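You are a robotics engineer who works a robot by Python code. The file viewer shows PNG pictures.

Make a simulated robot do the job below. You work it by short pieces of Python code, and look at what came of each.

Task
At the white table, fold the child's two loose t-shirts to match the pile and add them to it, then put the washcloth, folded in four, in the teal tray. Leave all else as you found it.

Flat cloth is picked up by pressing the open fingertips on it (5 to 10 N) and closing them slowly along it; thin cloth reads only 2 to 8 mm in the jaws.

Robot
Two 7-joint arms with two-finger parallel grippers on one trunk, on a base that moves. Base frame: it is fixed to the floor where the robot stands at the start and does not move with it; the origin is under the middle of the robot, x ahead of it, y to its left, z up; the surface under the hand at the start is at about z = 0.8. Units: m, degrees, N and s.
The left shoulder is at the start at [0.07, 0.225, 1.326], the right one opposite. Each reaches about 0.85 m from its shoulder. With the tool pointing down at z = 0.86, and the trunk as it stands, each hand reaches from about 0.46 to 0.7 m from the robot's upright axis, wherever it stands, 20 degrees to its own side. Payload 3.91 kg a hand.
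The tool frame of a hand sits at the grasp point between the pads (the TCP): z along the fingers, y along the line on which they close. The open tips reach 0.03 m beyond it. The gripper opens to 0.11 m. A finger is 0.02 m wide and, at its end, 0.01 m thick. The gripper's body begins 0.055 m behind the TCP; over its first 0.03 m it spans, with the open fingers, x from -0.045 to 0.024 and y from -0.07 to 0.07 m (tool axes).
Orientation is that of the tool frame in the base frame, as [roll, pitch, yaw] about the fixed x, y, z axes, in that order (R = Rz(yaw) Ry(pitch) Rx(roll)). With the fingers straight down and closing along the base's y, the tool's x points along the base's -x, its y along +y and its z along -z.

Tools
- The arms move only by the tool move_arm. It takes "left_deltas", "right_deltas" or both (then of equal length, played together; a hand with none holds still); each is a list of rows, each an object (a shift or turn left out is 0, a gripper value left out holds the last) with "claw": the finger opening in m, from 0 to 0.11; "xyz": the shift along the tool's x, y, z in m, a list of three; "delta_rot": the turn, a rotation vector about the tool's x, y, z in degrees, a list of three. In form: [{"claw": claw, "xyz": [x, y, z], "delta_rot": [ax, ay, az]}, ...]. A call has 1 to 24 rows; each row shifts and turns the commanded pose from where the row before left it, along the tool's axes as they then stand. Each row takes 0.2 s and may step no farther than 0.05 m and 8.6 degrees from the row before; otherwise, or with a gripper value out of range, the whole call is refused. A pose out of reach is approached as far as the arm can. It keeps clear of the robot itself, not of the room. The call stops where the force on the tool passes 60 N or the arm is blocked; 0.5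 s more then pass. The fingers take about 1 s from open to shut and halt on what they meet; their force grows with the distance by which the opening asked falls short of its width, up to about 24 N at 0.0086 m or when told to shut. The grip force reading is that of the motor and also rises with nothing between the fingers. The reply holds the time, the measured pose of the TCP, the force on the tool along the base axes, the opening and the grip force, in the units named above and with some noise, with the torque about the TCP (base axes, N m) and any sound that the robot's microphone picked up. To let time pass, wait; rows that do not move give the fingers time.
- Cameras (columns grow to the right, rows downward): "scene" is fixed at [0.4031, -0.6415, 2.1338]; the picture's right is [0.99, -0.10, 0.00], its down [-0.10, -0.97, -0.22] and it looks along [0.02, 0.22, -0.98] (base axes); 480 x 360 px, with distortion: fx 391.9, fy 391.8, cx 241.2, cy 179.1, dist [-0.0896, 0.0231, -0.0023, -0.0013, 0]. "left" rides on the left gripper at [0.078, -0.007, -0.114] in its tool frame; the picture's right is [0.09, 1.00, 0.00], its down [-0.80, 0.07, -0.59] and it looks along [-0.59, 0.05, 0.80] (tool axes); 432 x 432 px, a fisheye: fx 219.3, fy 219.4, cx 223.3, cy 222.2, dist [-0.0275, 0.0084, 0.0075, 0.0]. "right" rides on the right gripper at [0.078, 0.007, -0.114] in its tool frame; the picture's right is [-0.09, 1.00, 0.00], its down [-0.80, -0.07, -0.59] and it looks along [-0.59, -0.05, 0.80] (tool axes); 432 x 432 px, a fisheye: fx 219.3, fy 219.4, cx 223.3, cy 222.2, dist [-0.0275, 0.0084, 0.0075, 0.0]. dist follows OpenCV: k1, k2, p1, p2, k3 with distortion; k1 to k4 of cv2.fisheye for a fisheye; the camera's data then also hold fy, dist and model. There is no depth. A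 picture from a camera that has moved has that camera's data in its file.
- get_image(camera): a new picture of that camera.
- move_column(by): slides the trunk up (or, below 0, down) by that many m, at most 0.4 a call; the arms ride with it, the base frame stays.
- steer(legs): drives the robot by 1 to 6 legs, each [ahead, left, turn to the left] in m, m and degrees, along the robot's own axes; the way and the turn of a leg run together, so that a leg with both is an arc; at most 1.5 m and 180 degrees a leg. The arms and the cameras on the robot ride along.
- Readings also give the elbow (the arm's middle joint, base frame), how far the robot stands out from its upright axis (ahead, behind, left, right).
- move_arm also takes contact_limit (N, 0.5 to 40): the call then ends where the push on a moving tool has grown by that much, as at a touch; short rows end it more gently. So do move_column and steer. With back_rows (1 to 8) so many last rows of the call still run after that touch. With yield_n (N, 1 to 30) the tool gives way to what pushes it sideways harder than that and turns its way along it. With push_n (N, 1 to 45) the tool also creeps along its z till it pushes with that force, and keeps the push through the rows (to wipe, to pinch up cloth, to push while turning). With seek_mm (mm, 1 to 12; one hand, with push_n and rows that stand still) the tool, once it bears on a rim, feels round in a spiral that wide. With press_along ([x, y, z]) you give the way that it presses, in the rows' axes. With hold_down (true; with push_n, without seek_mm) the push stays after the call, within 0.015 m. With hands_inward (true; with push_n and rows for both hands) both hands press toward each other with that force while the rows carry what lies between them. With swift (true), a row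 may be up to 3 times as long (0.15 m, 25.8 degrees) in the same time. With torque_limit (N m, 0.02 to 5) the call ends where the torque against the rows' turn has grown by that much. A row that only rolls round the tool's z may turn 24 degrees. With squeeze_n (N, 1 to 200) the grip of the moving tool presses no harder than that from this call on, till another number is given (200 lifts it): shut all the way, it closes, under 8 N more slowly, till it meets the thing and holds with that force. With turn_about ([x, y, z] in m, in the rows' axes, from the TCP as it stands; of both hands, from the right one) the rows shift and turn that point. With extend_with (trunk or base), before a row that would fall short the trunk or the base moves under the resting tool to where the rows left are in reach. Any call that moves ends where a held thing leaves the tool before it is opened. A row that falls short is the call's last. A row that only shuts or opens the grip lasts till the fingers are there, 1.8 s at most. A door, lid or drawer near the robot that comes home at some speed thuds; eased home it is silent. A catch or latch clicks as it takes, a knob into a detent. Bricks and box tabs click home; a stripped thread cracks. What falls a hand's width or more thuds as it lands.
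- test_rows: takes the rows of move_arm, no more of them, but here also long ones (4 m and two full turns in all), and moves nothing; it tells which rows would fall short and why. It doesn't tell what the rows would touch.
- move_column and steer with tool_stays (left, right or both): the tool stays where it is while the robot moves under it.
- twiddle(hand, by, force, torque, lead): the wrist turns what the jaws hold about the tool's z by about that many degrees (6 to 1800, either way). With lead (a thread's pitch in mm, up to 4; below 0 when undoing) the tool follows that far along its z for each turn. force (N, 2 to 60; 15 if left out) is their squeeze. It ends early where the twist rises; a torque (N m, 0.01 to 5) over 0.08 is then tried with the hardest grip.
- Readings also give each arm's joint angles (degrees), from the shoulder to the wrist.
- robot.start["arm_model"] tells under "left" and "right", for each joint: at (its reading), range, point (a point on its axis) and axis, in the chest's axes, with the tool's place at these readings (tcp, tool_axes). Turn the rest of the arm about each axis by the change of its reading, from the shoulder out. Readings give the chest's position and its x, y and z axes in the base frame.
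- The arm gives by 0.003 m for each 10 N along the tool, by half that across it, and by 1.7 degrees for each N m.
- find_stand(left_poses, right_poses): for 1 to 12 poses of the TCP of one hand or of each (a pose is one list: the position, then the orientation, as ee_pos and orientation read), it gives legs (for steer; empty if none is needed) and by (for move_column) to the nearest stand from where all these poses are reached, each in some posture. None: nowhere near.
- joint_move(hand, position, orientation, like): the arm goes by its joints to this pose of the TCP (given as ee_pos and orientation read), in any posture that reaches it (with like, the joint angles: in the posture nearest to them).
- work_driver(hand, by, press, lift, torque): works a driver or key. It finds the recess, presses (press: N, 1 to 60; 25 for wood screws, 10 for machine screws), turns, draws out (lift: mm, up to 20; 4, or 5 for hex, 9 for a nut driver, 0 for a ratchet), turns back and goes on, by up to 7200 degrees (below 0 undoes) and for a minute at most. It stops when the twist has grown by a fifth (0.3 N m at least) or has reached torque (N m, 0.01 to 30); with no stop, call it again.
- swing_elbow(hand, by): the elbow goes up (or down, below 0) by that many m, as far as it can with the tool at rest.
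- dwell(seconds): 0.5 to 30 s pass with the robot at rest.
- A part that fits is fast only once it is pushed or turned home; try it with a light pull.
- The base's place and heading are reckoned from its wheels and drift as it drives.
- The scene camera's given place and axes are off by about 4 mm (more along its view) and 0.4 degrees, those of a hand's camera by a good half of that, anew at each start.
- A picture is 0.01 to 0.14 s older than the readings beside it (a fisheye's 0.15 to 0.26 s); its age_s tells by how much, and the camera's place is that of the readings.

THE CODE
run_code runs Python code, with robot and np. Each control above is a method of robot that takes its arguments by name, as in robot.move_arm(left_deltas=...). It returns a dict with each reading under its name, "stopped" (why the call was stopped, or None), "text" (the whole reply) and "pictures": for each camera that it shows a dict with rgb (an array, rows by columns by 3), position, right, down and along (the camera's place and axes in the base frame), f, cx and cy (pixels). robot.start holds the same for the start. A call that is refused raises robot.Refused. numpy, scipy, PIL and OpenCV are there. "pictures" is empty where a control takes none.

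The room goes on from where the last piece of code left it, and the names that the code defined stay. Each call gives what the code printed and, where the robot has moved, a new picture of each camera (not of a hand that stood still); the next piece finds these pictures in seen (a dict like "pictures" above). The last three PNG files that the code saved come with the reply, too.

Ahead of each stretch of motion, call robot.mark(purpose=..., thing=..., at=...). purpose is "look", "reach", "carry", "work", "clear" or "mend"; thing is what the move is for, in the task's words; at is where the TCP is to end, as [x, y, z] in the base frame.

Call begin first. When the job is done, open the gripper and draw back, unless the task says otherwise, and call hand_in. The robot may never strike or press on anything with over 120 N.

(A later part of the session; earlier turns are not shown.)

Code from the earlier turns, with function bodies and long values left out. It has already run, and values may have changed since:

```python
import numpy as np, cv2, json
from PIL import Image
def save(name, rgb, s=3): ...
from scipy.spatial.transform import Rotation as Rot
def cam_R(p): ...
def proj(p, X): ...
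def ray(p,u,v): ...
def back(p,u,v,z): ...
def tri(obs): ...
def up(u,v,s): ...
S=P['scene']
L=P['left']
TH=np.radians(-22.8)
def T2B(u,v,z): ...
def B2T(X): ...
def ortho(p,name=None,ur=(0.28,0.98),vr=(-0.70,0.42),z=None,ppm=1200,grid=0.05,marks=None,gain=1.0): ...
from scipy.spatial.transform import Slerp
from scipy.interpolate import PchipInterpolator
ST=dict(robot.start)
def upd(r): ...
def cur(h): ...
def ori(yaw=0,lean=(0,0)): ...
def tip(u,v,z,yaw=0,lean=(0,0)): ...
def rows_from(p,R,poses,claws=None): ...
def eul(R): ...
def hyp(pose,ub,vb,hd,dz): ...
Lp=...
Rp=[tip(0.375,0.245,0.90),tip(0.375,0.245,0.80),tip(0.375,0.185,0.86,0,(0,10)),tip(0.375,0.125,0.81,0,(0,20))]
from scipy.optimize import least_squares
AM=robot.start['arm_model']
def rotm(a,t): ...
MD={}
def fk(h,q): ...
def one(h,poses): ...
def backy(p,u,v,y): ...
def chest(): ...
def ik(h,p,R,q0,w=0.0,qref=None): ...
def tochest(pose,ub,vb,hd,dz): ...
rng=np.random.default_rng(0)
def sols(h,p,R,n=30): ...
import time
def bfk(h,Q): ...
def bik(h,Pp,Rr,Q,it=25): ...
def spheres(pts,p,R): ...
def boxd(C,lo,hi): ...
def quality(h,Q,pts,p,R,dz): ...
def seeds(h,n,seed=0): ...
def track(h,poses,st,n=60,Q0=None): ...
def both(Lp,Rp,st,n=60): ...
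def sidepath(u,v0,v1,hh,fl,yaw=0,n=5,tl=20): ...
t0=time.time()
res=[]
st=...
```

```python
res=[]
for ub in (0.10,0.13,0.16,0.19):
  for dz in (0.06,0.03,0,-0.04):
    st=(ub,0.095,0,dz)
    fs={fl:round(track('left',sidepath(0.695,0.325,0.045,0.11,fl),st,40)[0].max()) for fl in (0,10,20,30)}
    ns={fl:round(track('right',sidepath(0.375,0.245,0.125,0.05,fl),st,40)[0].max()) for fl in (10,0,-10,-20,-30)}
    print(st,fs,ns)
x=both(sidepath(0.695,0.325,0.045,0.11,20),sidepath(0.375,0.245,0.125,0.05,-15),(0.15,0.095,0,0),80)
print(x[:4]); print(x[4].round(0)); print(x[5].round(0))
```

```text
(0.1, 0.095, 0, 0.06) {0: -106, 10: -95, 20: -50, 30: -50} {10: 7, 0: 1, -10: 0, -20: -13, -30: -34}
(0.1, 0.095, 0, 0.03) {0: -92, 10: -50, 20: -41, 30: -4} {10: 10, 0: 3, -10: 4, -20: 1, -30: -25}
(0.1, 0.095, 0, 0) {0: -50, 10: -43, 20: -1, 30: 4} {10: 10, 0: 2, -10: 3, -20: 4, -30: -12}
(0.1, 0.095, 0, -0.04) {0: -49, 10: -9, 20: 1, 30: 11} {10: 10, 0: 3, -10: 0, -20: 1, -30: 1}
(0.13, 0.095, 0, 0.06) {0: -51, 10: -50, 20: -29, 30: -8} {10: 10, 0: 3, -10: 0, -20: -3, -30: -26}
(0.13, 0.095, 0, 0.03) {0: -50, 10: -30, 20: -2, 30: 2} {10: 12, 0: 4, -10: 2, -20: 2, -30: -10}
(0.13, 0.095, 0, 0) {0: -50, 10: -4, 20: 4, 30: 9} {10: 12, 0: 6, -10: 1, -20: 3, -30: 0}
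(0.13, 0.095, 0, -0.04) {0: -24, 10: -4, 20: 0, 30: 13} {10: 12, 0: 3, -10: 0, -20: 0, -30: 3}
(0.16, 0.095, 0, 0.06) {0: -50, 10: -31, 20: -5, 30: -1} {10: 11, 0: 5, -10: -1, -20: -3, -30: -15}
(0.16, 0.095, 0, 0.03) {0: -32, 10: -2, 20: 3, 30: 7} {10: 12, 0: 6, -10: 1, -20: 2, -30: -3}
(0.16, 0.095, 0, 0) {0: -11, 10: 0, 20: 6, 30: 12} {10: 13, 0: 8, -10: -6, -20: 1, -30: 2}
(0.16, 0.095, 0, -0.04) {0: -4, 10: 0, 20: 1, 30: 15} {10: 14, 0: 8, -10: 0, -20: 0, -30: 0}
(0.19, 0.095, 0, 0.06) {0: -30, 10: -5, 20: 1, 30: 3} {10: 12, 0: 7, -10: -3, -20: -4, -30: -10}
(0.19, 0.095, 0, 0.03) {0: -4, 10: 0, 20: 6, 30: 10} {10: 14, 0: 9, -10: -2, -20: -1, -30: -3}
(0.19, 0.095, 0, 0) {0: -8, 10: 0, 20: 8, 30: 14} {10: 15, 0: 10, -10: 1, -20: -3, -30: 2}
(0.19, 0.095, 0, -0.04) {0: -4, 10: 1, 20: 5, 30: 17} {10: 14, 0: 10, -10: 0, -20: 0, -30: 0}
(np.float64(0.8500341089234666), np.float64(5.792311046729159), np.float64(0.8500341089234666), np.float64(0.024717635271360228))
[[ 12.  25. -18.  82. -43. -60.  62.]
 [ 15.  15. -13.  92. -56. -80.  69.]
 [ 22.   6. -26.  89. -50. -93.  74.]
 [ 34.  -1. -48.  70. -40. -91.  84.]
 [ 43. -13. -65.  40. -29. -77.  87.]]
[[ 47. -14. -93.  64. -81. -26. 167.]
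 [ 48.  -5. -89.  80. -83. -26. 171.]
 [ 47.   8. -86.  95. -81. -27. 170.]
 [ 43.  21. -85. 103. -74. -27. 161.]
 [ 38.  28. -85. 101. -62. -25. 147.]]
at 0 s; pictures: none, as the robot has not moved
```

```python
def crop(p,name,x0,y0,x1,y1,s=6,gamma=1.0):
    im=p['rgb'][y0:y1,x0:x1].astype(float)/255
    im=(im**gamma*255).astype(np.uint8)
    Image.fromarray(cv2.resize(im,None,fx=s,fy=s,interpolation=cv2.INTER_CUBIC)).save(name)
crop(L,'c1.png',240,80,432,260,6,0.6)
crop(L,'c2.png',40,0,200,100,7,0.6)
crop(S,'c3.png',120,0,280,330,4,0.6)
for n,(u,v) in dict(a=(672,297),b=(690,300),c=(875,432),d=(260,120),e=(258,133)).items():
    print(n,B2T(back(L,*up(u,v,2.5),0.0)).round(3))
```

```text
a [0.34  0.321 0.   ]
b [0.326 0.355 0.   ]
c [0.323 0.915 0.   ]
d [ 0.327 -0.6    0.   ]
e [ 0.355 -0.592  0.   ]
at 0 s; pictures: c1.png, c2.png, c3.png
```

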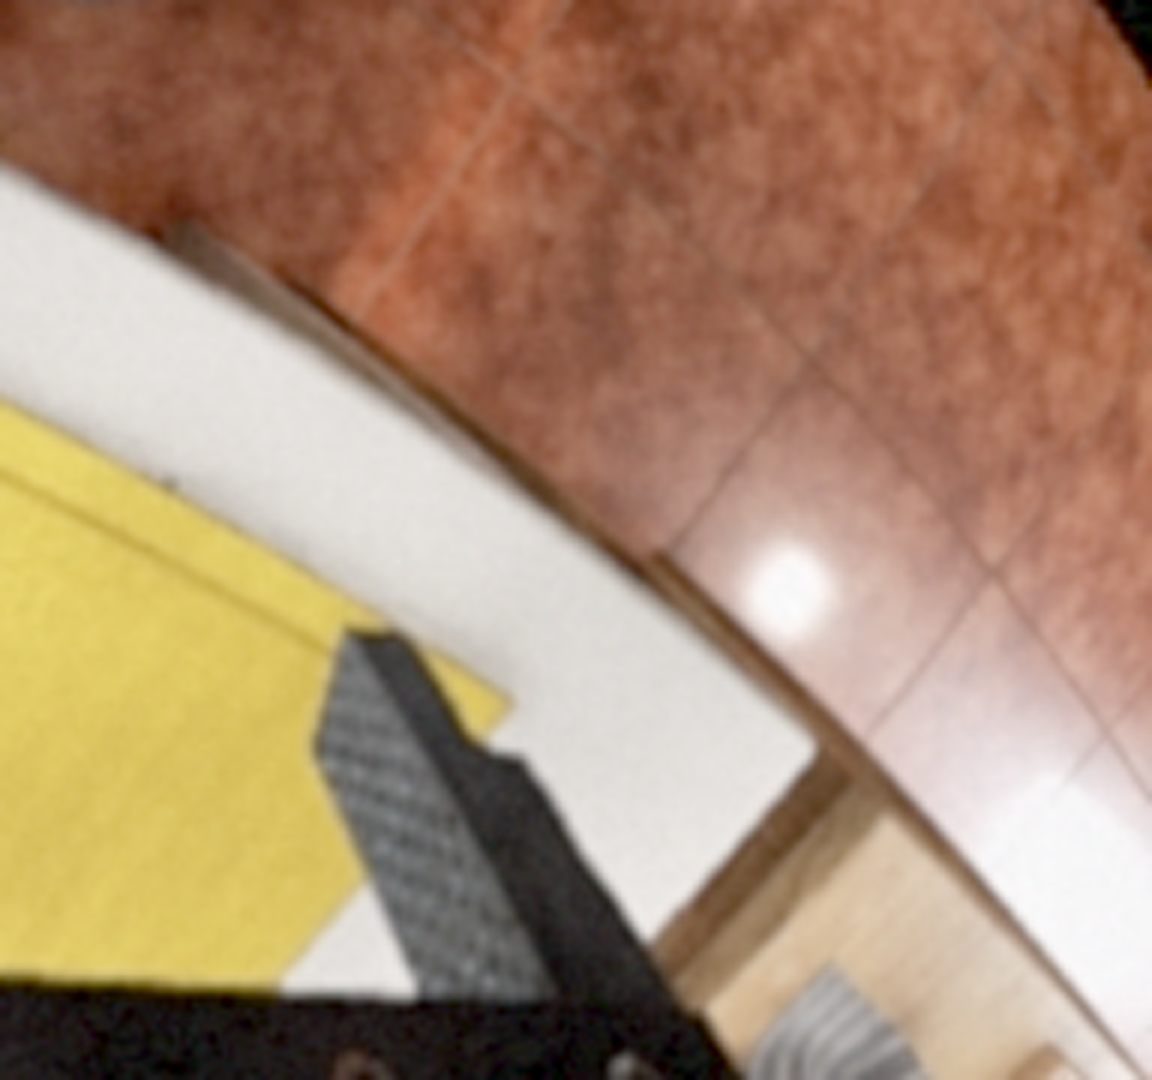

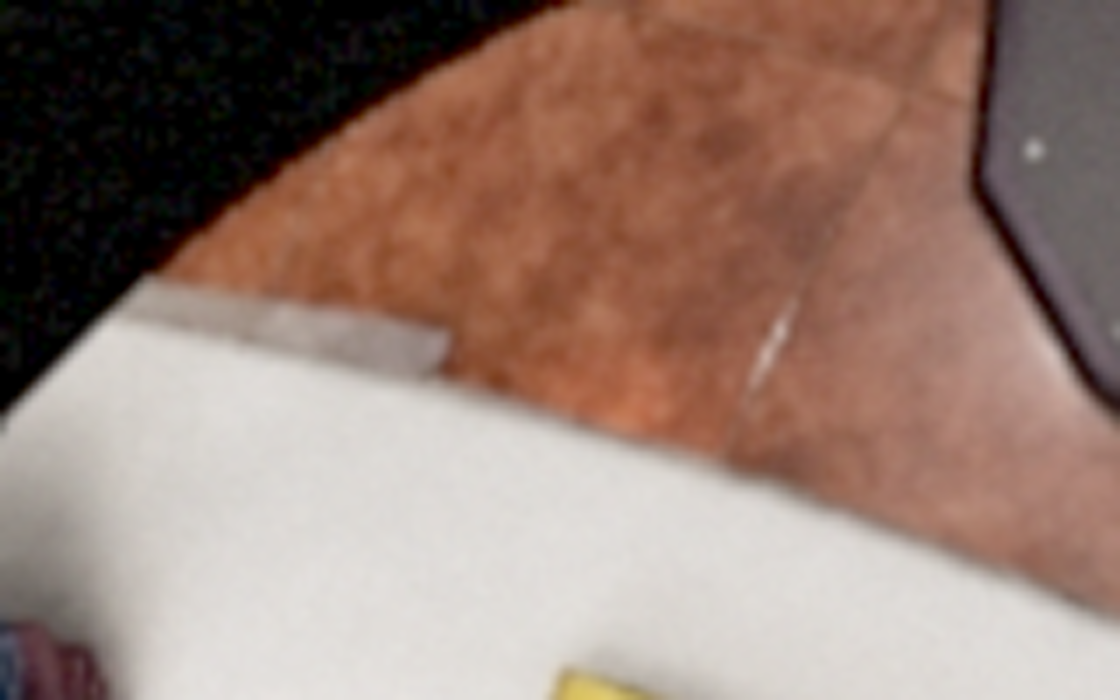

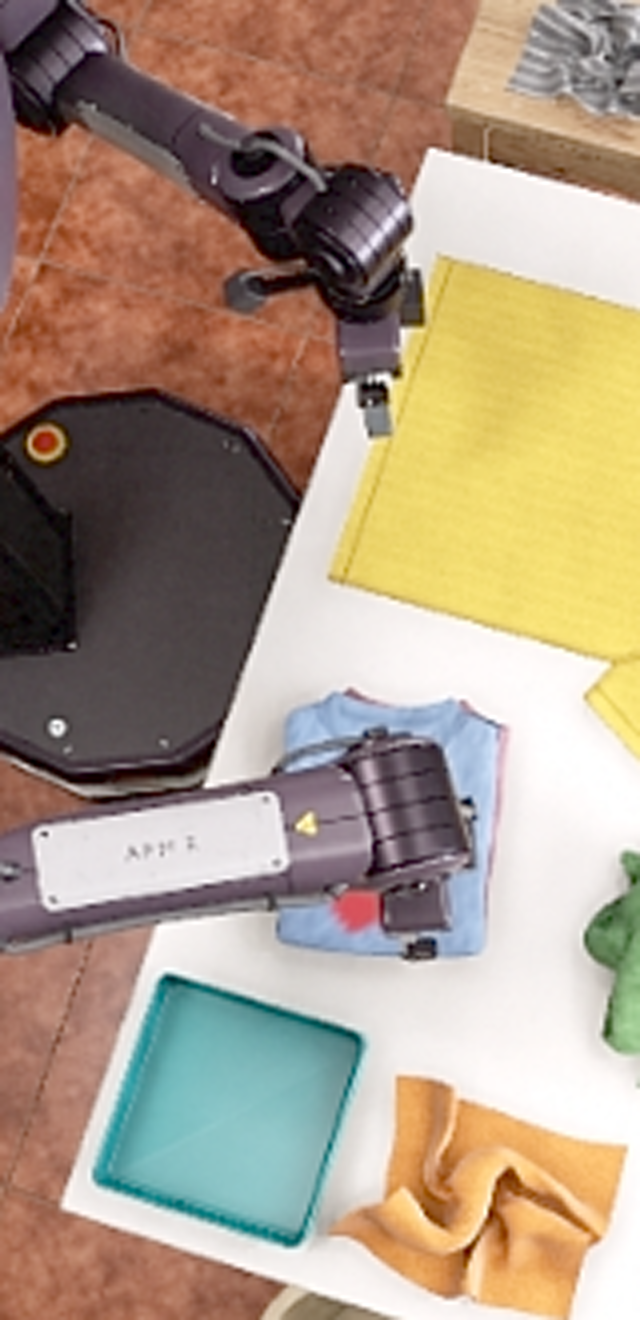

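```python
def stand():
    x,y,h=ST['robot x, y, heading']; t=B2T([x,y,0]); return (t[0],t[1],h-np.degrees(TH),ST['chest position'][2]-1.326)
def leg_to(ub,vb,hd):
    x,y,h=ST['robot x, y, heading']; d=(T2B(ub,vb,0)-[x,y,0])
    d=Rot.from_euler('z',-h,degrees=True).apply(d)[:2]; th=np.radians(hd)+TH-np.radians(h)
    M=np.eye(2) if abs(th)<1e-4 else np.array([[np.sin(th),-(1-np.cos(th))],[1-np.cos(th),np.sin(th)]])/th
    a=np.linalg.solve(M,d); return [float(a[0]),float(a[1]),float(np.degrees(th))]
def tp(h):
    p,R=cur(h); return B2T(p+0.03*R[:,2])
def rep(r=None):
    if r is not None and r.get('stopped'): print('STOPPED',r['stopped'])
    for h in('left','right'):
        print(h,'tip',tp(h).round(4),'w',ST[h+'_width'],'gf',ST[h+'_gripper_force'],'F',ST[h+'_wrist_force'],'q',ST[h+'_joint angles'])
    print('stand',np.round(stand(),3),'t',ST['time_s'])
def mark(purpose,thing,at): robot.mark(purpose=purpose,thing=thing,at=[float(x) for x in at])
lg=leg_to(0.145,0.088,0); print(lg)
mark('reach','yellow t-shirt',T2B(0.515,0.02,0.963))
r=upd(robot.steer(legs=[lg])); print(r['text']); rep(r)
```

```text
[0.16252249454790302, 0.058936365766238355, -22.7]
time_s: 2.9
left_ee_pos: [0.4771, -0.1882, 0.9634]
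left_orientation: [179.8, -0.2, 155.9]
left_wrist_force: [0.0, 0.0, 0.4]
left_torque: [-0.05, 0.07, -0.14]
left_width: 0.1098
left_gripper_force: 0.1
left_joint angles: [11.5, -4.4, -50.0, 101.4, 15.3, -113.0, 35.6]
left_elbow: [0.374, 0.138, 1.037]
right_ee_pos: [0.3028, -0.5748, 0.9828]
right_orientation: [179.9, -0.2, 156.1]
right_wrist_force: [1.1, 1.0, -0.3]
right_torque: [0.01, 0.21, -0.16]
right_width: 0.1098
right_gripper_force: 0.1
right_joint angles: [-33.4, 90.1, 18.9, 100.3, -75.7, -2.6, 99.9]
right_elbow: [0.037, -0.491, 1.322]
trunk travel left (down, up): [-0.822, 0.118]
robot x, y, heading: [0.1654, 0.0213, -23.9]
stands out: [0.42, 0.26, 0.28, 0.58]
chest position: [0.1707, 0.0201, 1.3264]
chest axes: [[0.9138, -0.4062, -0.0031], [0.4063, 0.9138, 0.0026], [0.0018, -0.0036, 1.0]]
left tip [0.5126 0.0115 0.9334] w 0.1098 gf 0.1 F [0.0, 0.0, 0.4] q [11.5, -4.4, -50.0, 101.4, 15.3, -113.0, 35.6]
right tip [ 0.5018 -0.4125  0.9528] w 0.1098 gf 0.1 F [1.1, 1.0, -0.3] q [-33.4, 90.1, 18.9, 100.3, -75.7, -2.6, 99.9]
stand [ 0.144  0.084 -1.1    0.   ] t 2.9
at 3 s; pictures: scene, right, left
```

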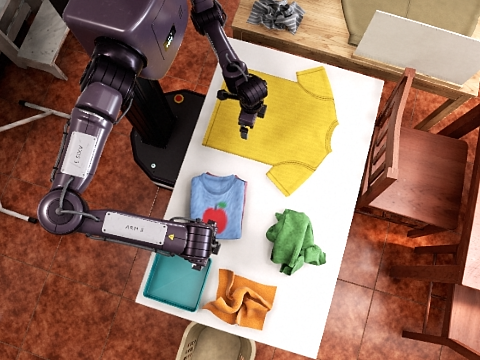

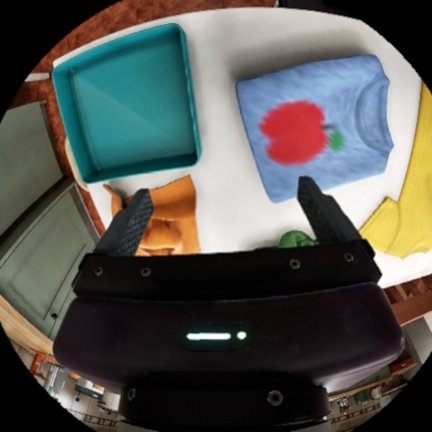

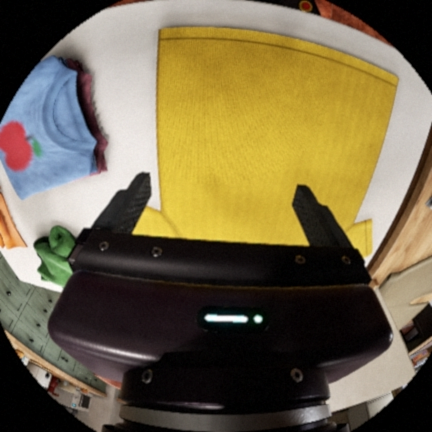

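```python
P1={k:dict(v) for k,v in seen.items()}
ortho(P1['scene'],'o_scene.png',ur=(0.30,0.66),vr=(-0.45,-0.05),z=0.83,ppm=2400);
ortho(P1['right'],'o_right.png',ur=(0.30,0.66),vr=(-0.45,-0.05),z=0.83,ppm=2400);
ortho(P1['left'],'o_left.png',ur=(0.28,0.82),vr=(-0.35,0.40),ppm=1600);
st=stand()
far=sidepath(0.695,0.325,0.045,0.11,28); near=sidepath(0.375,0.245,0.125,0.05,15)
x=both(far,near,st,100); print(x[:4]); print(x[4].round(0)); print(x[5].round(0))
print(one('left',[tip(0.695,0.325,0.86,0,(28,0))]+far))
print(one('right',[tip(0.45,0.0,0.93,0,(25,0)),tip(0.375,0.245,0.86,0,(15,0))]+near))
```

```text
(np.float64(10.161319501356132), np.float64(14.065672922302728), np.float64(10.161319501356132), np.float64(0.11079893517524))
[[ 16.  41. -38.  87. -33. -46.  76.]
 [ 19.  35. -32.  97. -50. -65.  86.]
 [ 25.  18. -37.  94. -55. -84.  91.]
 [ 37.   7. -57.  76. -42. -87.  94.]
 [ 44.  -6. -75.  49. -31. -76.  97.]]
[[ 15.  -2. -87.  86.  -5. -88.  91.]
 [ 14.   5. -84.  99.  -6. -89.  90.]
 [ 12.  16. -81. 111.  -7. -84.  89.]
 [ 10.  28. -80. 117.  -7. -73.  89.]
 [ 11.  34. -83. 114.  -4. -59.  90.]]
every row is in reach
right hand would fall short: row 1, 2, 3, 4, 5, 6, 7 (row 1: joint 5, 7 at its end (1 is at the shoulder); short by 0.076 m and 5.0 degrees; another posture of the arm reaches the last pose; with extend_with the robot looks for a place from which the rows are in reach)
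at 3 s; pictures: scene, o_scene.png, o_right.png, o_left.png
```

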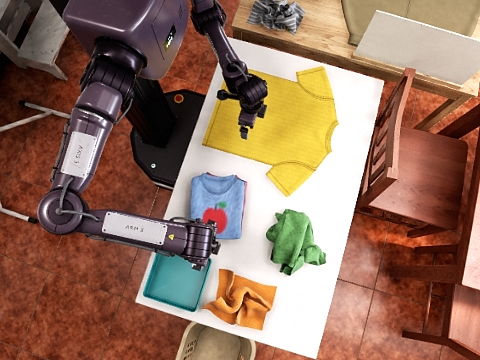

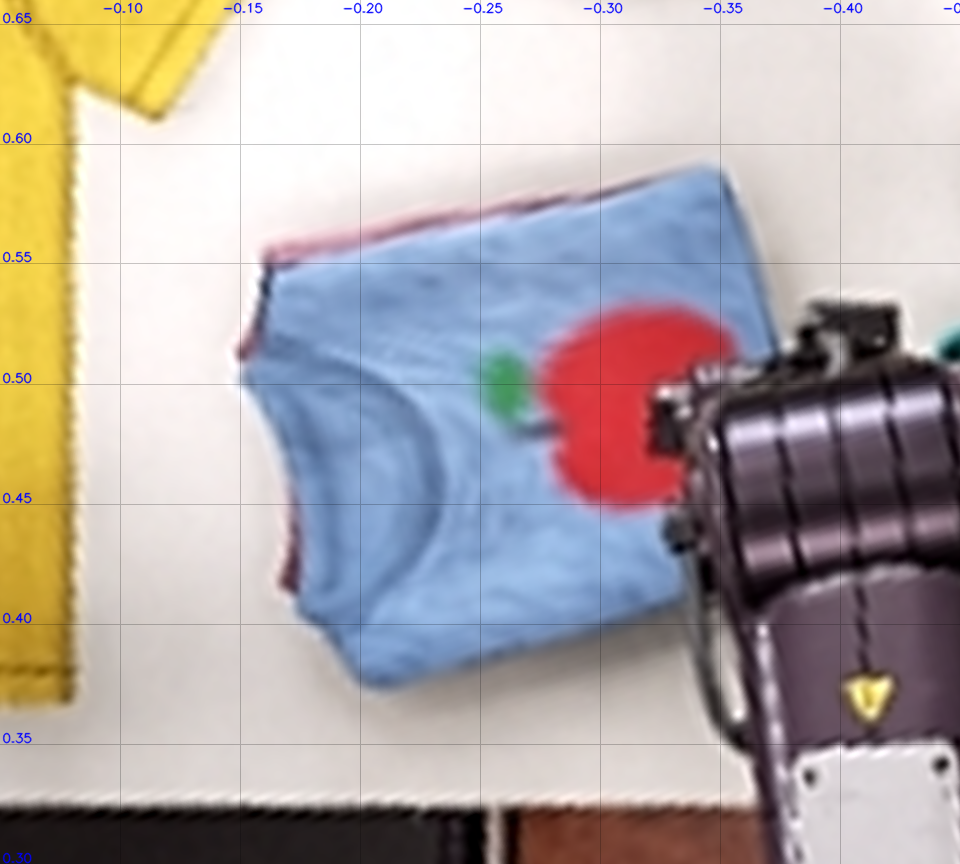

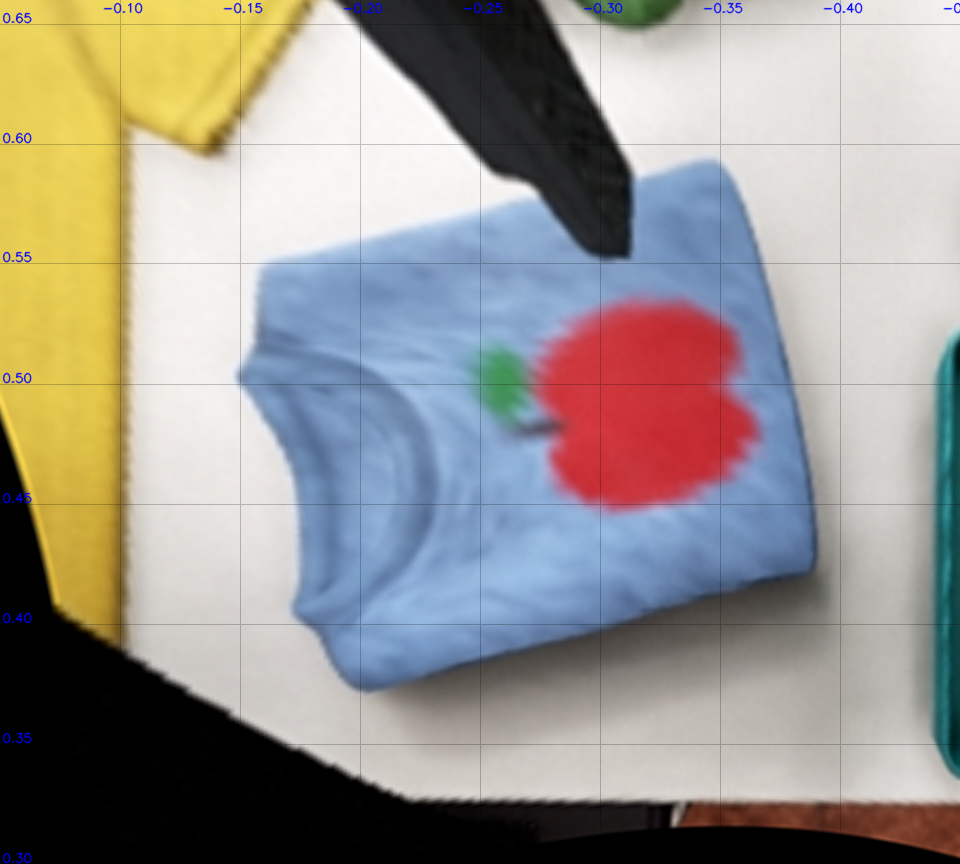

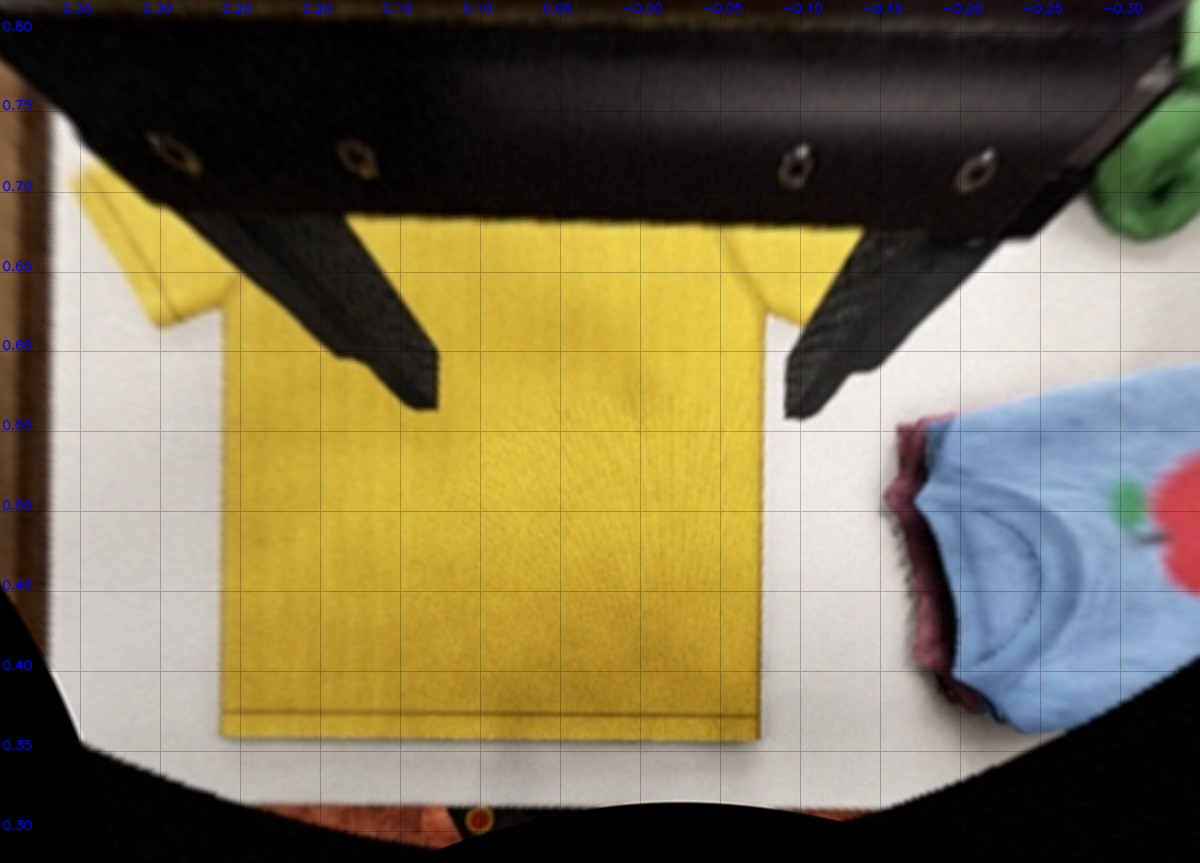

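```python
from scipy.interpolate import CubicSpline
from scipy.spatial.transform import RotationSpline
def spline(keys,n,ease=0.6,ts=None):
    """keys: list of TCP poses, the first is the start. returns n poses"""
    Ps=np.array([k[0] for k in keys]); Rs=Rot.from_matrix(np.array([k[1] for k in keys]))
    if ts is None:
        d=np.linalg.norm(np.diff(Ps,axis=0),axis=1); a=(Rs[:-1].inv()*Rs[1:]).magnitude()
        ts=np.r_[0,np.cumsum(np.maximum(np.hypot(d,a*0.25),1e-4))]
    ts=np.array(ts,float); ts=ts/ts[-1]
    s=np.arange(1,n+1)/n; s=(1-ease)*s+ease*(1-np.cos(np.pi*s))/2; s=np.clip(s,0,1)
    pp=PchipInterpolator(ts,Ps)(s); rr=Slerp(ts,Rs)(s).as_matrix()
    return list(zip(pp,rr))
def fits(rows,dm=0.0495,am=8.5):
    return all(np.linalg.norm(r['xyz'])<=dm and np.linalg.norm(r['delta_rot'])<=am for r in rows)
def plan(left=None,right=None,lc=None,rc=None,n=2,ease=0.6,dm=0.0495,lts=None,rts=None):
    """left/right: lists of poses (without the start). lc/rc: end opening"""
    while True:
        out={}
        for h,keys,c,ts in(('left',left,lc,lts),('right',right,rc,rts)):
            if keys is None: continue
            c0=cur(h); ps=spline([c0]+list(keys),n,ease,ts)
            cl=None
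            if c is not None: cl=[c]*n
            out[h+'_deltas']=rows_from(*c0,ps,cl)
        if all(fits(v,dm) for v in out.values()): return out
        n+=1
        if n>80: raise Exception('too long')
def test(pl):
    n=len(next(iter(pl.values())))
    if n>24:
        k=int(np.ceil(n/24)); pl={h:merge(v,k) for h,v in pl.items()}
    return n,robot.test_rows(**pl)['text']
def merge(rows,k):
    p=np.zeros(3);R=np.eye(3);ps=[]
    for i,r in enumerate(rows):
        p=p+R@np.array(r['xyz']); R=R@Rot.from_rotvec(r['delta_rot'],degrees=True).as_matrix()
        if (i+1)%k==0 or i==len(rows)-1: ps.append((p,R))
    return rows_from(np.zeros(3),np.eye(3),ps)
def go(pl,quiet=False,**kw):
    n=len(next(iter(pl.values()))); k=int(np.ceil(n/24)); m=int(np.ceil(n/k))
    for i in range(0,n,m):
        r=upd(robot.move_arm(**{h:v[i:i+m] for h,v in pl.items()},**kw))
        if r.get('stopped'): break
    extra=[l for l in r['text'].split('\n') if not any(l.startswith(s) for s in('time_s','left_','right_','trunk','robot x','stands','chest'))]
    if extra: print('NOTE',extra)
    if not quiet: rep(r)
    return r
Lpre=tip(0.693,0.325,0.84,0,(12,0)); Rpre=tip(0.389,0.253,0.84,90,(0,0))
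for mid in ([tip(0.56,-0.15,0.95,20,(35,10)),tip(0.44,0.15,0.90,65,(20,20))],
            [tip(0.60,-0.25,0.93,10,(40,0)),tip(0.48,0.10,0.90,55,(25,25))],
            [tip(0.48,-0.15,0.93,30,(20,25)),tip(0.42,0.15,0.88,70,(5,25))]):
    pl=plan([tip(0.66,0.26,0.90,0,(12,0)),Lpre],mid+[Rpre],0.035,0.035)
    print(test(pl))
```

```text
(23, 'right hand would fall short: row 12, 13, 14, 15, 16, 17, 18, 19, 20, 21, 22, 23 (row 12: joint 1, 2 at its end (1 is at the shoulder); short by 0.02 m and 3.0 degrees; the last pose is in reach with the trunk moved by -0.4 m; with extend_with the robot looks for a place from which the rows are in reach)')
(26, 'right hand would fall short: row 7, 8, 9, 10, 11, 12, 13 (row 7: joint 1, 2 at its end (1 is at the shoulder); short by 0.073 m and 8.0 degrees; the last pose is in reach with the trunk moved by -0.4 m; with extend_with the robot looks for a place from which the rows are in reach)')
(22, "right hand would fall short: row 22 (row 22: the arm would meet the robot's body; short by 0.008 m and 2.0 degrees; the last pose is in reach with the trunk moved by -0.4 m; with extend_with the robot looks for a place from which the rows are in reach)")
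at 3 s; pictures: scene
```

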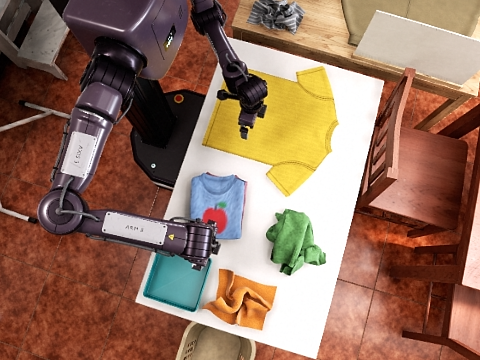

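```python
def fs(left=None,right=None):
    kw={}
    if left: kw['left_poses']=[[*map(float,p),*eul(R)] for p,R in left]
    if right: kw['right_poses']=[[*map(float,p),*eul(R)] for p,R in right]
    r=robot.find_stand(**kw); return r['legs'],r['by']
def show(h,pose,st=None,n=80):
    st=stand() if st is None else st
    sc,Q,C,r=track(h,[pose],st,n); i=np.argsort(-sc)[:1]
    return [(round(sc[k]),Q[k,0].round(0).tolist()) for k in i]
for lean in ((0,0),(0,10),(0,20),(0,30)):
    for z in (0.84,0.80):
        ps=tip(0.389,0.253,z,90,lean); print(lean,z,show('right',ps),fs(right=[ps]))
for lv in (10,20):
  for mid in ([tip(0.48,-0.15,0.93,30,(20,25)),tip(0.42,0.15,0.88,70,(5,25))],[tip(0.44,-0.15,0.92,40,(10,35)),tip(0.40,0.15,0.88,75,(0,30))]):
    pl=plan([tip(0.66,0.26,0.90,0,(12,0)),Lpre,Lpre],mid+[tip(0.389,0.253,0.84,90,(0,lv)),tip(0.406,0.253,0.80,90,(0,lv))],0.035,0.035)
    print(lv,test(pl))
```

```text
(0, 0) 0.84 [(3, [57.0, -20.0, -102.0, 73.0, -81.0, -29.0, 93.0])] ([[0.0, 0.0, 15.0]], 0.1)
(0, 0) 0.8 [(2, [56.0, -21.0, -108.0, 68.0, -73.0, -28.0, 88.0])] ([[-0.075, 0.0, 0.0], [0.0, 0.0, 15.0]], 0.0)
(0, 10) 0.84 [(14, [56.0, -9.0, -101.0, 85.0, -70.0, -33.0, 88.0])] ([], -0.3)
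(0, 10) 0.8 [(11, [60.0, -12.0, -112.0, 81.0, -59.0, -26.0, 88.0])] ([[-0.075, 0.075, 0.0]], 0.0)
(0, 20) 0.84 [(24, [54.0, 1.0, -101.0, 94.0, -57.0, -35.0, 78.0])] ([], 0.1)
(0, 20) 0.8 [(22, [44.0, 3.0, -96.0, 88.0, -52.0, -40.0, 64.0])] ([[0.0, 0.0, 15.0]], 0.0)
(0, 30) 0.84 [(34, [45.0, 12.0, -96.0, 99.0, -43.0, -36.0, 60.0])] ([], 0.1)
(0, 30) 0.8 [(32, [44.0, 11.0, -101.0, 93.0, -35.0, -33.0, 55.0])] ([], 0.0)
10 (22, 'every row is in reach')
10 (23, 'every row is in reach')
20 (21, 'every row is in reach')
20 (22, 'every row is in reach')
at 3 s; pictures: scene
```

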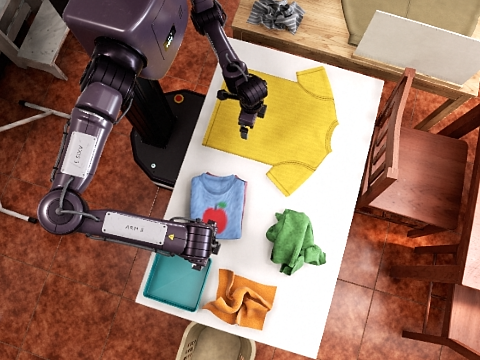

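```python
def lean2(yaw,a):
    return (a*np.cos(np.radians(yaw)),a*np.sin(np.radians(yaw)))
def arc(p0,p1,hh,yaw0,yaw1,l0,l1,n=6):
    out=[]; p0=np.array(p0,float); p1=np.array(p1,float)
    for s in np.arange(1,n+1)/n:
        w=(1-np.cos(np.pi*s))/2; w=0.75*w+0.25*s; p=p0+(p1-p0)*w; p[2]=p0[2]+(p1[2]-p0[2])*s+hh*np.sin(np.pi*s)
        out.append(tip(*p,yaw0+(yaw1-yaw0)*s,tuple(np.array(l0)+(np.array(l1)-np.array(l0))*s)))
    return out
Lpre=tip(0.681,0.331,0.825,-59,lean2(-59,15)); Rpre=tip(0.389,0.253,0.825,90,(0,10))
Lm=tip(0.65,0.26,0.90,-40,(10,-5)); Rm=[tip(0.44,-0.15,0.92,40,(10,35)),tip(0.40,0.15,0.88,75,(0,25))]
Lf=arc((0.681,0.331,0.80),(0.681,0.054,0.818),0.11,-59,-80,lean2(-59,15),(25,30))
Rf=arc((0.406,0.253,0.80),(0.406,0.131,0.816),0.045,90,90,(0,10),(0,48))
Lall=[Lm,Lm,Lpre,tip(0.681,0.331,0.80,-59,lean2(-59,15))]+Lf; Rall=Rm+[Rpre,tip(0.406,0.253,0.80,90,(0,10))]+Rf
print(robot.test_rows(left_deltas=rows_from(*cur('left'),Lall),right_deltas=rows_from(*cur('right'),Rall))['text'])
pl=plan([Lm,Lpre],Rm+[Rpre],0.035,0.035); t=test(pl); print(t)
if 'every' in t[1]:
    mark('reach','yellow t-shirt',Lpre[0]); go(pl)
```

```text
left hand would fall short: row 1, 2, 3, 7 (row 1: the arm would meet the robot's body; short by 0.241 m and 34.0 degrees; another posture of the arm reaches the last pose; with extend_with the robot looks for a place from which the rows are in reach)
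right hand would fall short: row 3 (row 3: the arm would meet the other arm; short by 0.096 m and 16.0 degrees; another posture of the arm reaches the last pose; with extend_with the robot looks for a place from which the rows are in reach)
(22, "left hand would fall short: row 5, 7, 8, 9, 10, 11, 12, 13, 14, 15, 16, 17, 18 (row 5: the arm would meet the robot's body; short by 0.017 m and 2.0 degrees; another posture of the arm reaches the last pose; with extend_with the robot looks for a place from which the rows are in reach)\nright hand would fall short: row 18, 19 (row 18: the arm would meet the other arm; short by 0.016 m and 3.0 degrees; the last pose is in reach with the trunk moved by 0.1 m; with extend_with the robot looks for a place from which the rows are in reach)")
at 3 s; pictures: scene
```

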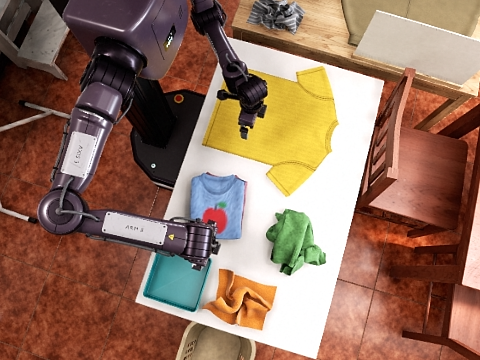

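```python
for Lm in (tip(0.66,0.26,0.90,0,(12,0)),tip(0.68,0.22,0.90,0,(28,0)),tip(0.68,0.22,0.90,-25,(28,-5)),tip(0.70,0.15,0.90,-20,(30,-10)),tip(0.66,0.2,0.88,-30,(22,-15))):
    Lall=[Lm,Lpre,Lpre,tip(0.681,0.331,0.80,-59,lean2(-59,15))]+Lf
    pl=plan([Lm,Lpre],Rm+[Rpre],0.035,0.035); print(test(pl))
    print('   ',robot.test_rows(left_deltas=rows_from(*cur('left'),Lall),right_deltas=rows_from(*cur('right'),Rall))['text'])
```

```text
(22, 'right hand would fall short: row 22 (row 22: the arm would meet the other arm; short by 0.01 m and 2.0 degrees; the last pose is in reach with the trunk moved by 0.1 m; with extend_with the robot looks for a place from which the rows are in reach)')
    left hand would fall short: row 8 (row 8: the arm would meet the robot's body; short by 0.068 m and 8.0 degrees; another posture of the arm reaches the last pose; with extend_with the robot looks for a place from which the rows are in reach)
right hand would fall short: row 3 (row 3: the arm would meet the other arm; short by 0.012 m and 2.0 degrees; another posture of the arm reaches the last pose; with extend_with the robot looks for a place from which the rows are in reach)
(22, 'right hand would fall short: row 22 (row 22: the arm would meet the other arm; short by 0.013 m and 2.0 degrees; the last pose is in reach with the trunk moved by 0.1 m; with extend_with the robot looks for a place from which the rows are in reach)')
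    left hand would fall short: row 7 (row 7: the arm would meet the robot's body; short by 0.012 m and 1.0 degrees; another posture of the arm reaches the last pose; with extend_with the robot looks for a place from which the rows are in reach)
right hand would fall short: row 3 (row 3: the arm would meet the other arm; short by 0.012 m and 2.0 degrees; another posture of the arm reaches the last pose; with extend_with the robot looks for a place from which the rows are in reach)
(22, 'right hand would fall short: row 22 (row 22: the arm would meet the other arm; short by 0.013 m and 2.0 degrees; the last pose is in reach with the trunk moved by 0.1 m; with extend_with the robot looks for a place from which the rows are in reach)')
    left hand would fall short: row 7 (row 7: the arm would meet the robot's body; short by 0.012 m and 1.0 degrees; another posture of the arm reaches the last pose; with extend_with the robot looks for a place from which the rows are in reach)
right hand would fall short: row 3 (row 3: the arm would meet the other arm; short by 0.012 m and 2.0 degrees; another posture of the arm reaches the last pose; with extend_with the robot looks for a place from which the rows are in reach)
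(22, 'right hand would fall short: row 22 (row 22: the arm would meet the other arm; short by 0.012 m and 2.0 degrees; the last pose is in reach with the trunk moved by 0.1 m; with extend_with the robot looks for a place from which the rows are in reach)')
    left hand would fall short: row 7 (row 7: the arm would meet the robot's body; short by 0.02 m and 3.0 degrees; another posture of the arm reaches the last pose; with extend_with the robot looks for a place from which the rows are in reach)
right hand would fall short: row 3 (row 3: the arm would meet the robot's body; short by 0.009 m and 2.0 degrees; another posture of the arm reaches the last pose; with extend_with the robot looks for a place from which the rows are in reach)
(22, "left hand would fall short: row 12 (row 12: the arm would meet the robot's body; short by 0.011 m and 2.0 degrees; another posture of the arm reaches the last pose; with extend_with the robot looks for a place from which the rows are in reach)")
    left hand would fall short: row 1, 10 (row 1: the arm would meet the robot's body; short by 0.031 m and 5.0 degrees; another posture of the arm reaches the last pose; with extend_with the robot looks for a place from which the rows are in reach)
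at 3 s; pictures: scene
```

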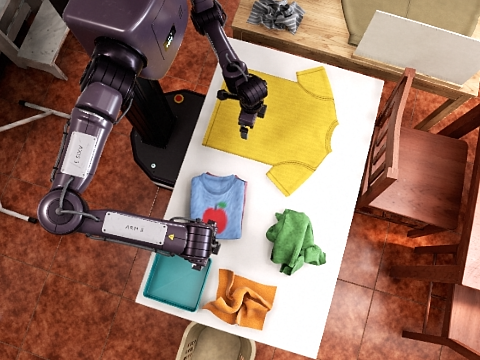

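```python
Lhi=tip(0.675,0.335,0.87,-59,lean2(-59,15))
sc,Q,C,r_=track('left',[Lhi,Lpre,tip(0.681,0.331,0.80,-59,lean2(-59,15))]+Lf,stand(),200)
for k in np.argsort(-sc)[:14]:
    print(round(sc[k]),Q[k,0].round(0),Q[k,5].round(0),Q[k,-1].round(0),C[k,0,2].round(2))
```

```text
8 [ 21. -12.  38.  84. -56. -98. -35.] [ 17.   3. -17.  94. -45. -98.  -8.] [ 43. -11. -71.  44. -30. -87.  12.] [ 0.19  0.18 -0.27]
8 [ 19. -12.  36.  86. -48. -98. -42.] [ 16.   4. -19.  95. -37. -98. -14.] [ 42. -10. -71.  46. -25. -88.   7.] [ 0.18  0.18 -0.27]
7 [ 18. -12.  34.  87. -41. -97. -47.] [ 16.   5. -21.  95. -30. -97. -19.] [ 41. -10. -72.  47. -20. -89.   2.] [ 0.18  0.18 -0.28]
7 [ 18. -12.  33.  87. -41. -97. -48.] [ 16.   5. -21.  95. -29. -97. -19.] [ 41. -10. -72.  47. -19. -89.   2.] [ 0.17  0.18 -0.28]
7 [ 17. -12.  32.  88. -34. -97. -53.] [ 15.   6. -23.  96. -23. -97. -24.] [ 41. -10. -72.  48. -15. -89.  -2.] [ 0.17  0.18 -0.28]
7 [ 15. -11.  27.  89. -17. -97. -65.] [ 16.   8. -27.  97.  -6. -97. -36.] [ 39.  -9. -73.  49.  -2. -89. -13.] [ 0.16  0.18 -0.28]
7 [ 15. -11.  25.  90. -12. -97. -69.] [ 16.   9. -29.  97.  -1. -97. -40.] [ 39.  -9. -74.  49.   2. -89. -17.] [ 0.16  0.18 -0.28]
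6 [ 14. -11.  24.  90.  -5. -96. -74.] [ 16.  10. -31.  97.   6. -97. -45.] [ 39. -10. -74.  48.   7. -89. -21.] [ 0.16  0.18 -0.28]
6 [ 14. -10.  22.  90.   1. -96. -78.] [ 17.  10. -33.  97.  12. -97. -49.] [ 38. -10. -75.  48.  12. -89. -26.] [ 0.16  0.18 -0.28]
5 [ 14. -10.  21.  90.   4. -96. -81.] [ 17.  10. -34.  96.  16. -97. -52.] [ 38. -10. -75.  48.  15. -89. -28.] [ 0.16  0.18 -0.28]
4 [  27.  -11.   45.   77.  -80. -101.  -16.] [  19.   -2.  -10.   89.  -70. -101.   11.] [ 47. -15. -73.  37. -47. -83.  28.] [ 0.21  0.18 -0.26]
3 [ 14.  -9.  18.  90.  14. -97. -89.] [ 19.  11. -37.  96.  27. -97. -60.] [ 37. -12. -75.  46.  23. -88. -36.] [ 0.16  0.19 -0.28]
3 [ 14.  -9.  18.  90.  15. -97. -89.] [ 19.  11. -37.  96.  28. -97. -60.] [ 37. -12. -75.  46.  24. -88. -36.] [ 0.16  0.19 -0.28]
2 [ 14.  -8.  17.  89.  19. -97. -92.] [ 19.  11. -39.  95.  32. -97. -63.] [ 37. -12. -75.  45.  27. -88. -39.] [ 0.16  0.19 -0.28]
at 3 s; pictures: none, as the robot has not moved
```

```python
def family(h,pose,st=None,n=300,step=0.025):
    st=stand() if st is None else st
    sc,Q,C,r=track(h,[pose],st,n); Q=Q[:,0]; E=C[:,0,2]; ok=np.where(sc>0)[0]; ok=ok[np.argsort(-sc[ok])]
    keep=[]
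    for k in ok:
        if all(np.abs(Q[k]-Q[j]).max()>18 for j in keep): keep.append(k)
    keep.sort(key=lambda k:Q[k,6])
    return [(round(sc[k]),Q[k].round(0).astype(int).tolist(),E[k].round(2).tolist()) for k in keep]
for nm,ps in (('hi',Lhi),('mid',Lf[2]),('end',Lf[-1])):
    print(nm)
    for x in family('left',ps): print('  ',x)
```

```text
hi
   (9, [21, -2, 4, 79, 75, -100, -135], [0.19, 0.22, -0.27])
   (16, [18, -4, 8, 84, 56, -98, -121], [0.18, 0.21, -0.28])
   (13, [15, -7, 14, 88, 33, -97, -102], [0.16, 0.2, -0.28])
   (11, [14, -9, 18, 90, 14, -97, -89], [0.16, 0.19, -0.28])
   (9, [14, -11, 24, 90, -5, -96, -74], [0.16, 0.18, -0.28])
   (8, [16, -12, 30, 89, -27, -97, -58], [0.17, 0.18, -0.28])
   (8, [21, -12, 38, 84, -56, -98, -35], [0.19, 0.18, -0.27])
   (4, [27, -11, 45, 77, -80, -101, -16], [0.21, 0.18, -0.26])
   (2, [31, 39, -27, 77, -82, -33, 39], [0.21, 0.41, -0.2])
   (10, [40, 47, -46, 79, -74, -22, 45], [0.22, 0.44, -0.16])
   (17, [51, 52, -65, 81, -67, -13, 51], [0.23, 0.45, -0.12])
   (26, [67, 54, -89, 84, -58, -4, 58], [0.24, 0.46, -0.08])
   (35, [80, 53, -109, 85, -49, 2, 65], [0.26, 0.46, -0.04])
   (11, [97, 46, -136, 88, -34, 10, 76], [0.29, 0.43, 0.01])
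   (8, [98, -15, 139, 85, 53, 0, 142], [0.36, 0.16, 0.03])
mid
   (14, [27, 12, -50, 89, 68, -101, -90], [0.21, 0.27, -0.26])
   (17, [22, 12, -43, 93, 46, -98, -74], [0.19, 0.27, -0.27])
   (18, [18, 11, -35, 96, 19, -97, -54], [0.17, 0.27, -0.28])
   (18, [16, 9, -29, 97, 0, -97, -40], [0.17, 0.26, -0.28])
   (18, [15, 7, -23, 96, -21, -97, -25], [0.16, 0.25, -0.28])
   (17, [17, 2, -16, 93, -49, -98, -5], [0.17, 0.23, -0.28])
   (14, [19, -2, -10, 89, -70, -101, 10], [0.19, 0.21, -0.28])
   (1, [71, 25, -87, 85, -83, -35, 80], [0.33, 0.34, -0.09])
   (11, [84, 23, -105, 88, -73, -23, 86], [0.35, 0.33, -0.04])
   (22, [97, 17, -124, 90, -62, -12, 95], [0.36, 0.3, 0.02])
   (0, [111, 3, -147, 94, -42, 1, 109], [0.35, 0.23, 0.09])
end
   (4, [38, -11, -75, 46, 21, -88, -34], [0.25, 0.15, -0.23])
   (7, [39, -9, -74, 49, 2, -89, -17], [0.26, 0.16, -0.22])
   (8, [41, -10, -72, 47, -18, -89, 1], [0.26, 0.16, -0.22])
   (7, [44, -12, -71, 42, -36, -86, 18], [0.27, 0.15, -0.2])
   (5, [50, -18, -77, 31, -55, -78, 37], [0.29, 0.12, -0.17])
at 3 s; pictures: none, as the robot has not moved
```

```python
def t2(Ls,Rs):
    kw={}
    if Ls: kw['left_deltas']=rows_from(*cur('left'),Ls)
    if Rs: kw['right_deltas']=rows_from(*cur('right'),Rs)
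    t=robot.test_rows(**kw)['text']
    import re
    return re.sub(r'; (another|the last|with extend)[^)]*','',t).replace('\n',' | ')
for yaw,l0 in ((-59,(0,0)),(-59,lean2(-59,7)),(-30,lean2(-30,15)),(0,(20,0))):
  for l1 in ((25,30),(32,20),(32,8)):
    Lm=tip(0.68,0.22,0.90,yaw/2,(22,0))
    Lf=arc((0.681,0.331,0.80),(0.681,0.054,0.818),0.11,yaw,yaw,l0,l1)
    Ls=[Lm,tip(0.681,0.331,0.85,yaw,l0),tip(0.681,0.331,0.825,yaw,l0),tip(0.681,0.331,0.80,yaw,l0)]+Lf
    print(yaw,np.round(l0),l1,t2(Ls,Rall))
```

```text
-59 [0 0] (25, 30) left hand would fall short: row 6, 10 (row 6: the arm would meet the robot's body; short by 0.022 m and 2.0 degrees)
-59 [0 0] (32, 20) left hand would fall short: row 7 (row 7: the arm would meet the robot's body; short by 0.056 m and 5.0 degrees)
-59 [0 0] (32, 8) every row is in reach
-59 [ 4. -6.] (25, 30) left hand would fall short: row 7, 10 (row 7: the arm would meet the robot's body; short by 0.057 m and 5.0 degrees)
-59 [ 4. -6.] (32, 20) left hand would fall short: row 7 (row 7: the arm would meet the robot's body; short by 0.007 m and 1.0 degrees)
-59 [ 4. -6.] (32, 8) every row is in reach
-30 [13. -7.] (25, 30) left hand would fall short: row 7, 8, 9 (row 7: the arm would meet the robot's body; short by 0.01 m and 1.0 degrees)
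-30 [13. -7.] (32, 20) every row is in reach
-30 [13. -7.] (32, 8) every row is in reach
0 [20  0] (25, 30) every row is in reach
0 [20  0] (32, 20) every row is in reach
0 [20  0] (32, 8) every row is in reach
at 3 s; pictures: scene
```

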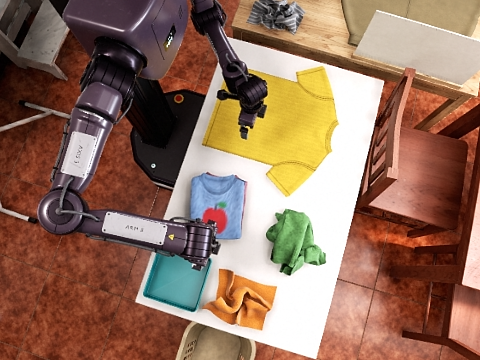

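```python
Lm=tip(0.68,0.22,0.90,-25,(20,0)); Lpre=tip(0.681,0.331,0.825,-59,(0,0))
pl=plan([Lm,Lpre],Rm+[Rpre],0.035,0.035); t=test(pl); print(t)
if 'every' in t[1]:
    mark('reach','yellow t-shirt',Lpre[0]); go(pl)
```

```text
(22, 'every row is in reach')
NOTE ["left joints allow a turn about the tool's z of: [180.0, -210.0]", "right joints allow a turn about the tool's z of: [70.0, -180.0]"]
left tip [0.6798 0.3332 0.825 ] w 0.035 gf 0.0 F [-0.2, 0.0, 1.0] q [18.0, 1.1, 12.1, 75.2, -42.5, -93.8, -27.1]
right tip [0.3874 0.2545 0.8255] w 0.035 gf 0.0 F [0.1, -0.1, -1.3] q [40.2, -6.2, -86.8, 82.4, -76.6, -48.8, 75.5]
stand [ 0.144  0.084 -1.1   -0.   ] t 8.8
at 9 s; pictures: scene, right, left
```

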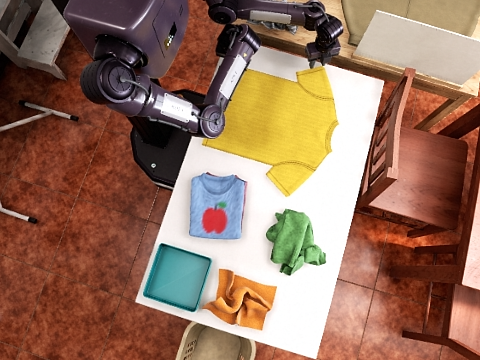

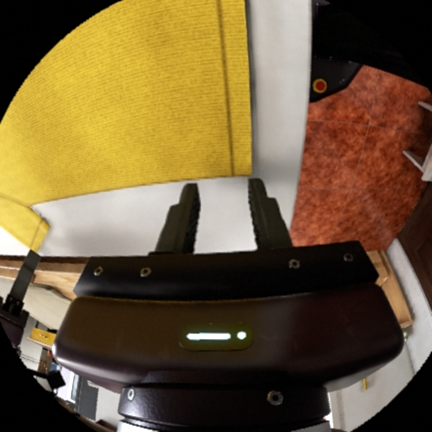

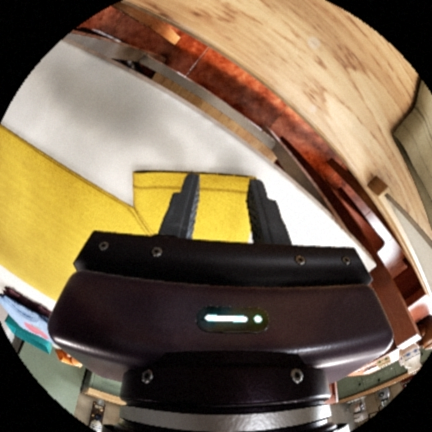

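```python
def near_view(h,name,half=0.07,z=None,ppm=6000,c=None,p=None,marks=None):
    t=tp(h) if c is None else c
    p0,R=cur(h); w=ST[h+'_width']; tt=p0+0.03*R[:,2]
    mk=[B2T(tt+R[:,1]*s*w/2) for s in(-1,1)] if marks is None else marks
    ortho(seen[h] if p is None else p,name,ur=(t[0]-half,t[0]+half),vr=(t[1]-half,t[1]+half),z=z,ppm=ppm,grid=0.01,marks=mk)
near_view('left','nl.png',z=0.799); near_view('right','nr.png',z=0.799)
P2={k:dict(v) for k,v in seen.items()}
print(tri([(P2['right'],252,176),(P1['left'],397.5,76.5)]))
print(tri([(P2['right'],252,176),(L,*up(813,494,2.5))]))
print(tri([(P2['left'],133.5,171.5),(P2['right'],48,228)]))
```

```text
(array([0.43380895, 0.10233481, 0.79550881]), [0.0019237154441232706, 0.0019237154441232476])
(array([0.4359932 , 0.10427096, 0.79307964]), [0.0004408117642751645, 0.0004408117642751805])
(array([0.67958778, 0.03469707, 0.80747462]), [0.003828828721391627, 0.0038288287213916606])
at 9 s; pictures: nl.png, nr.png
```

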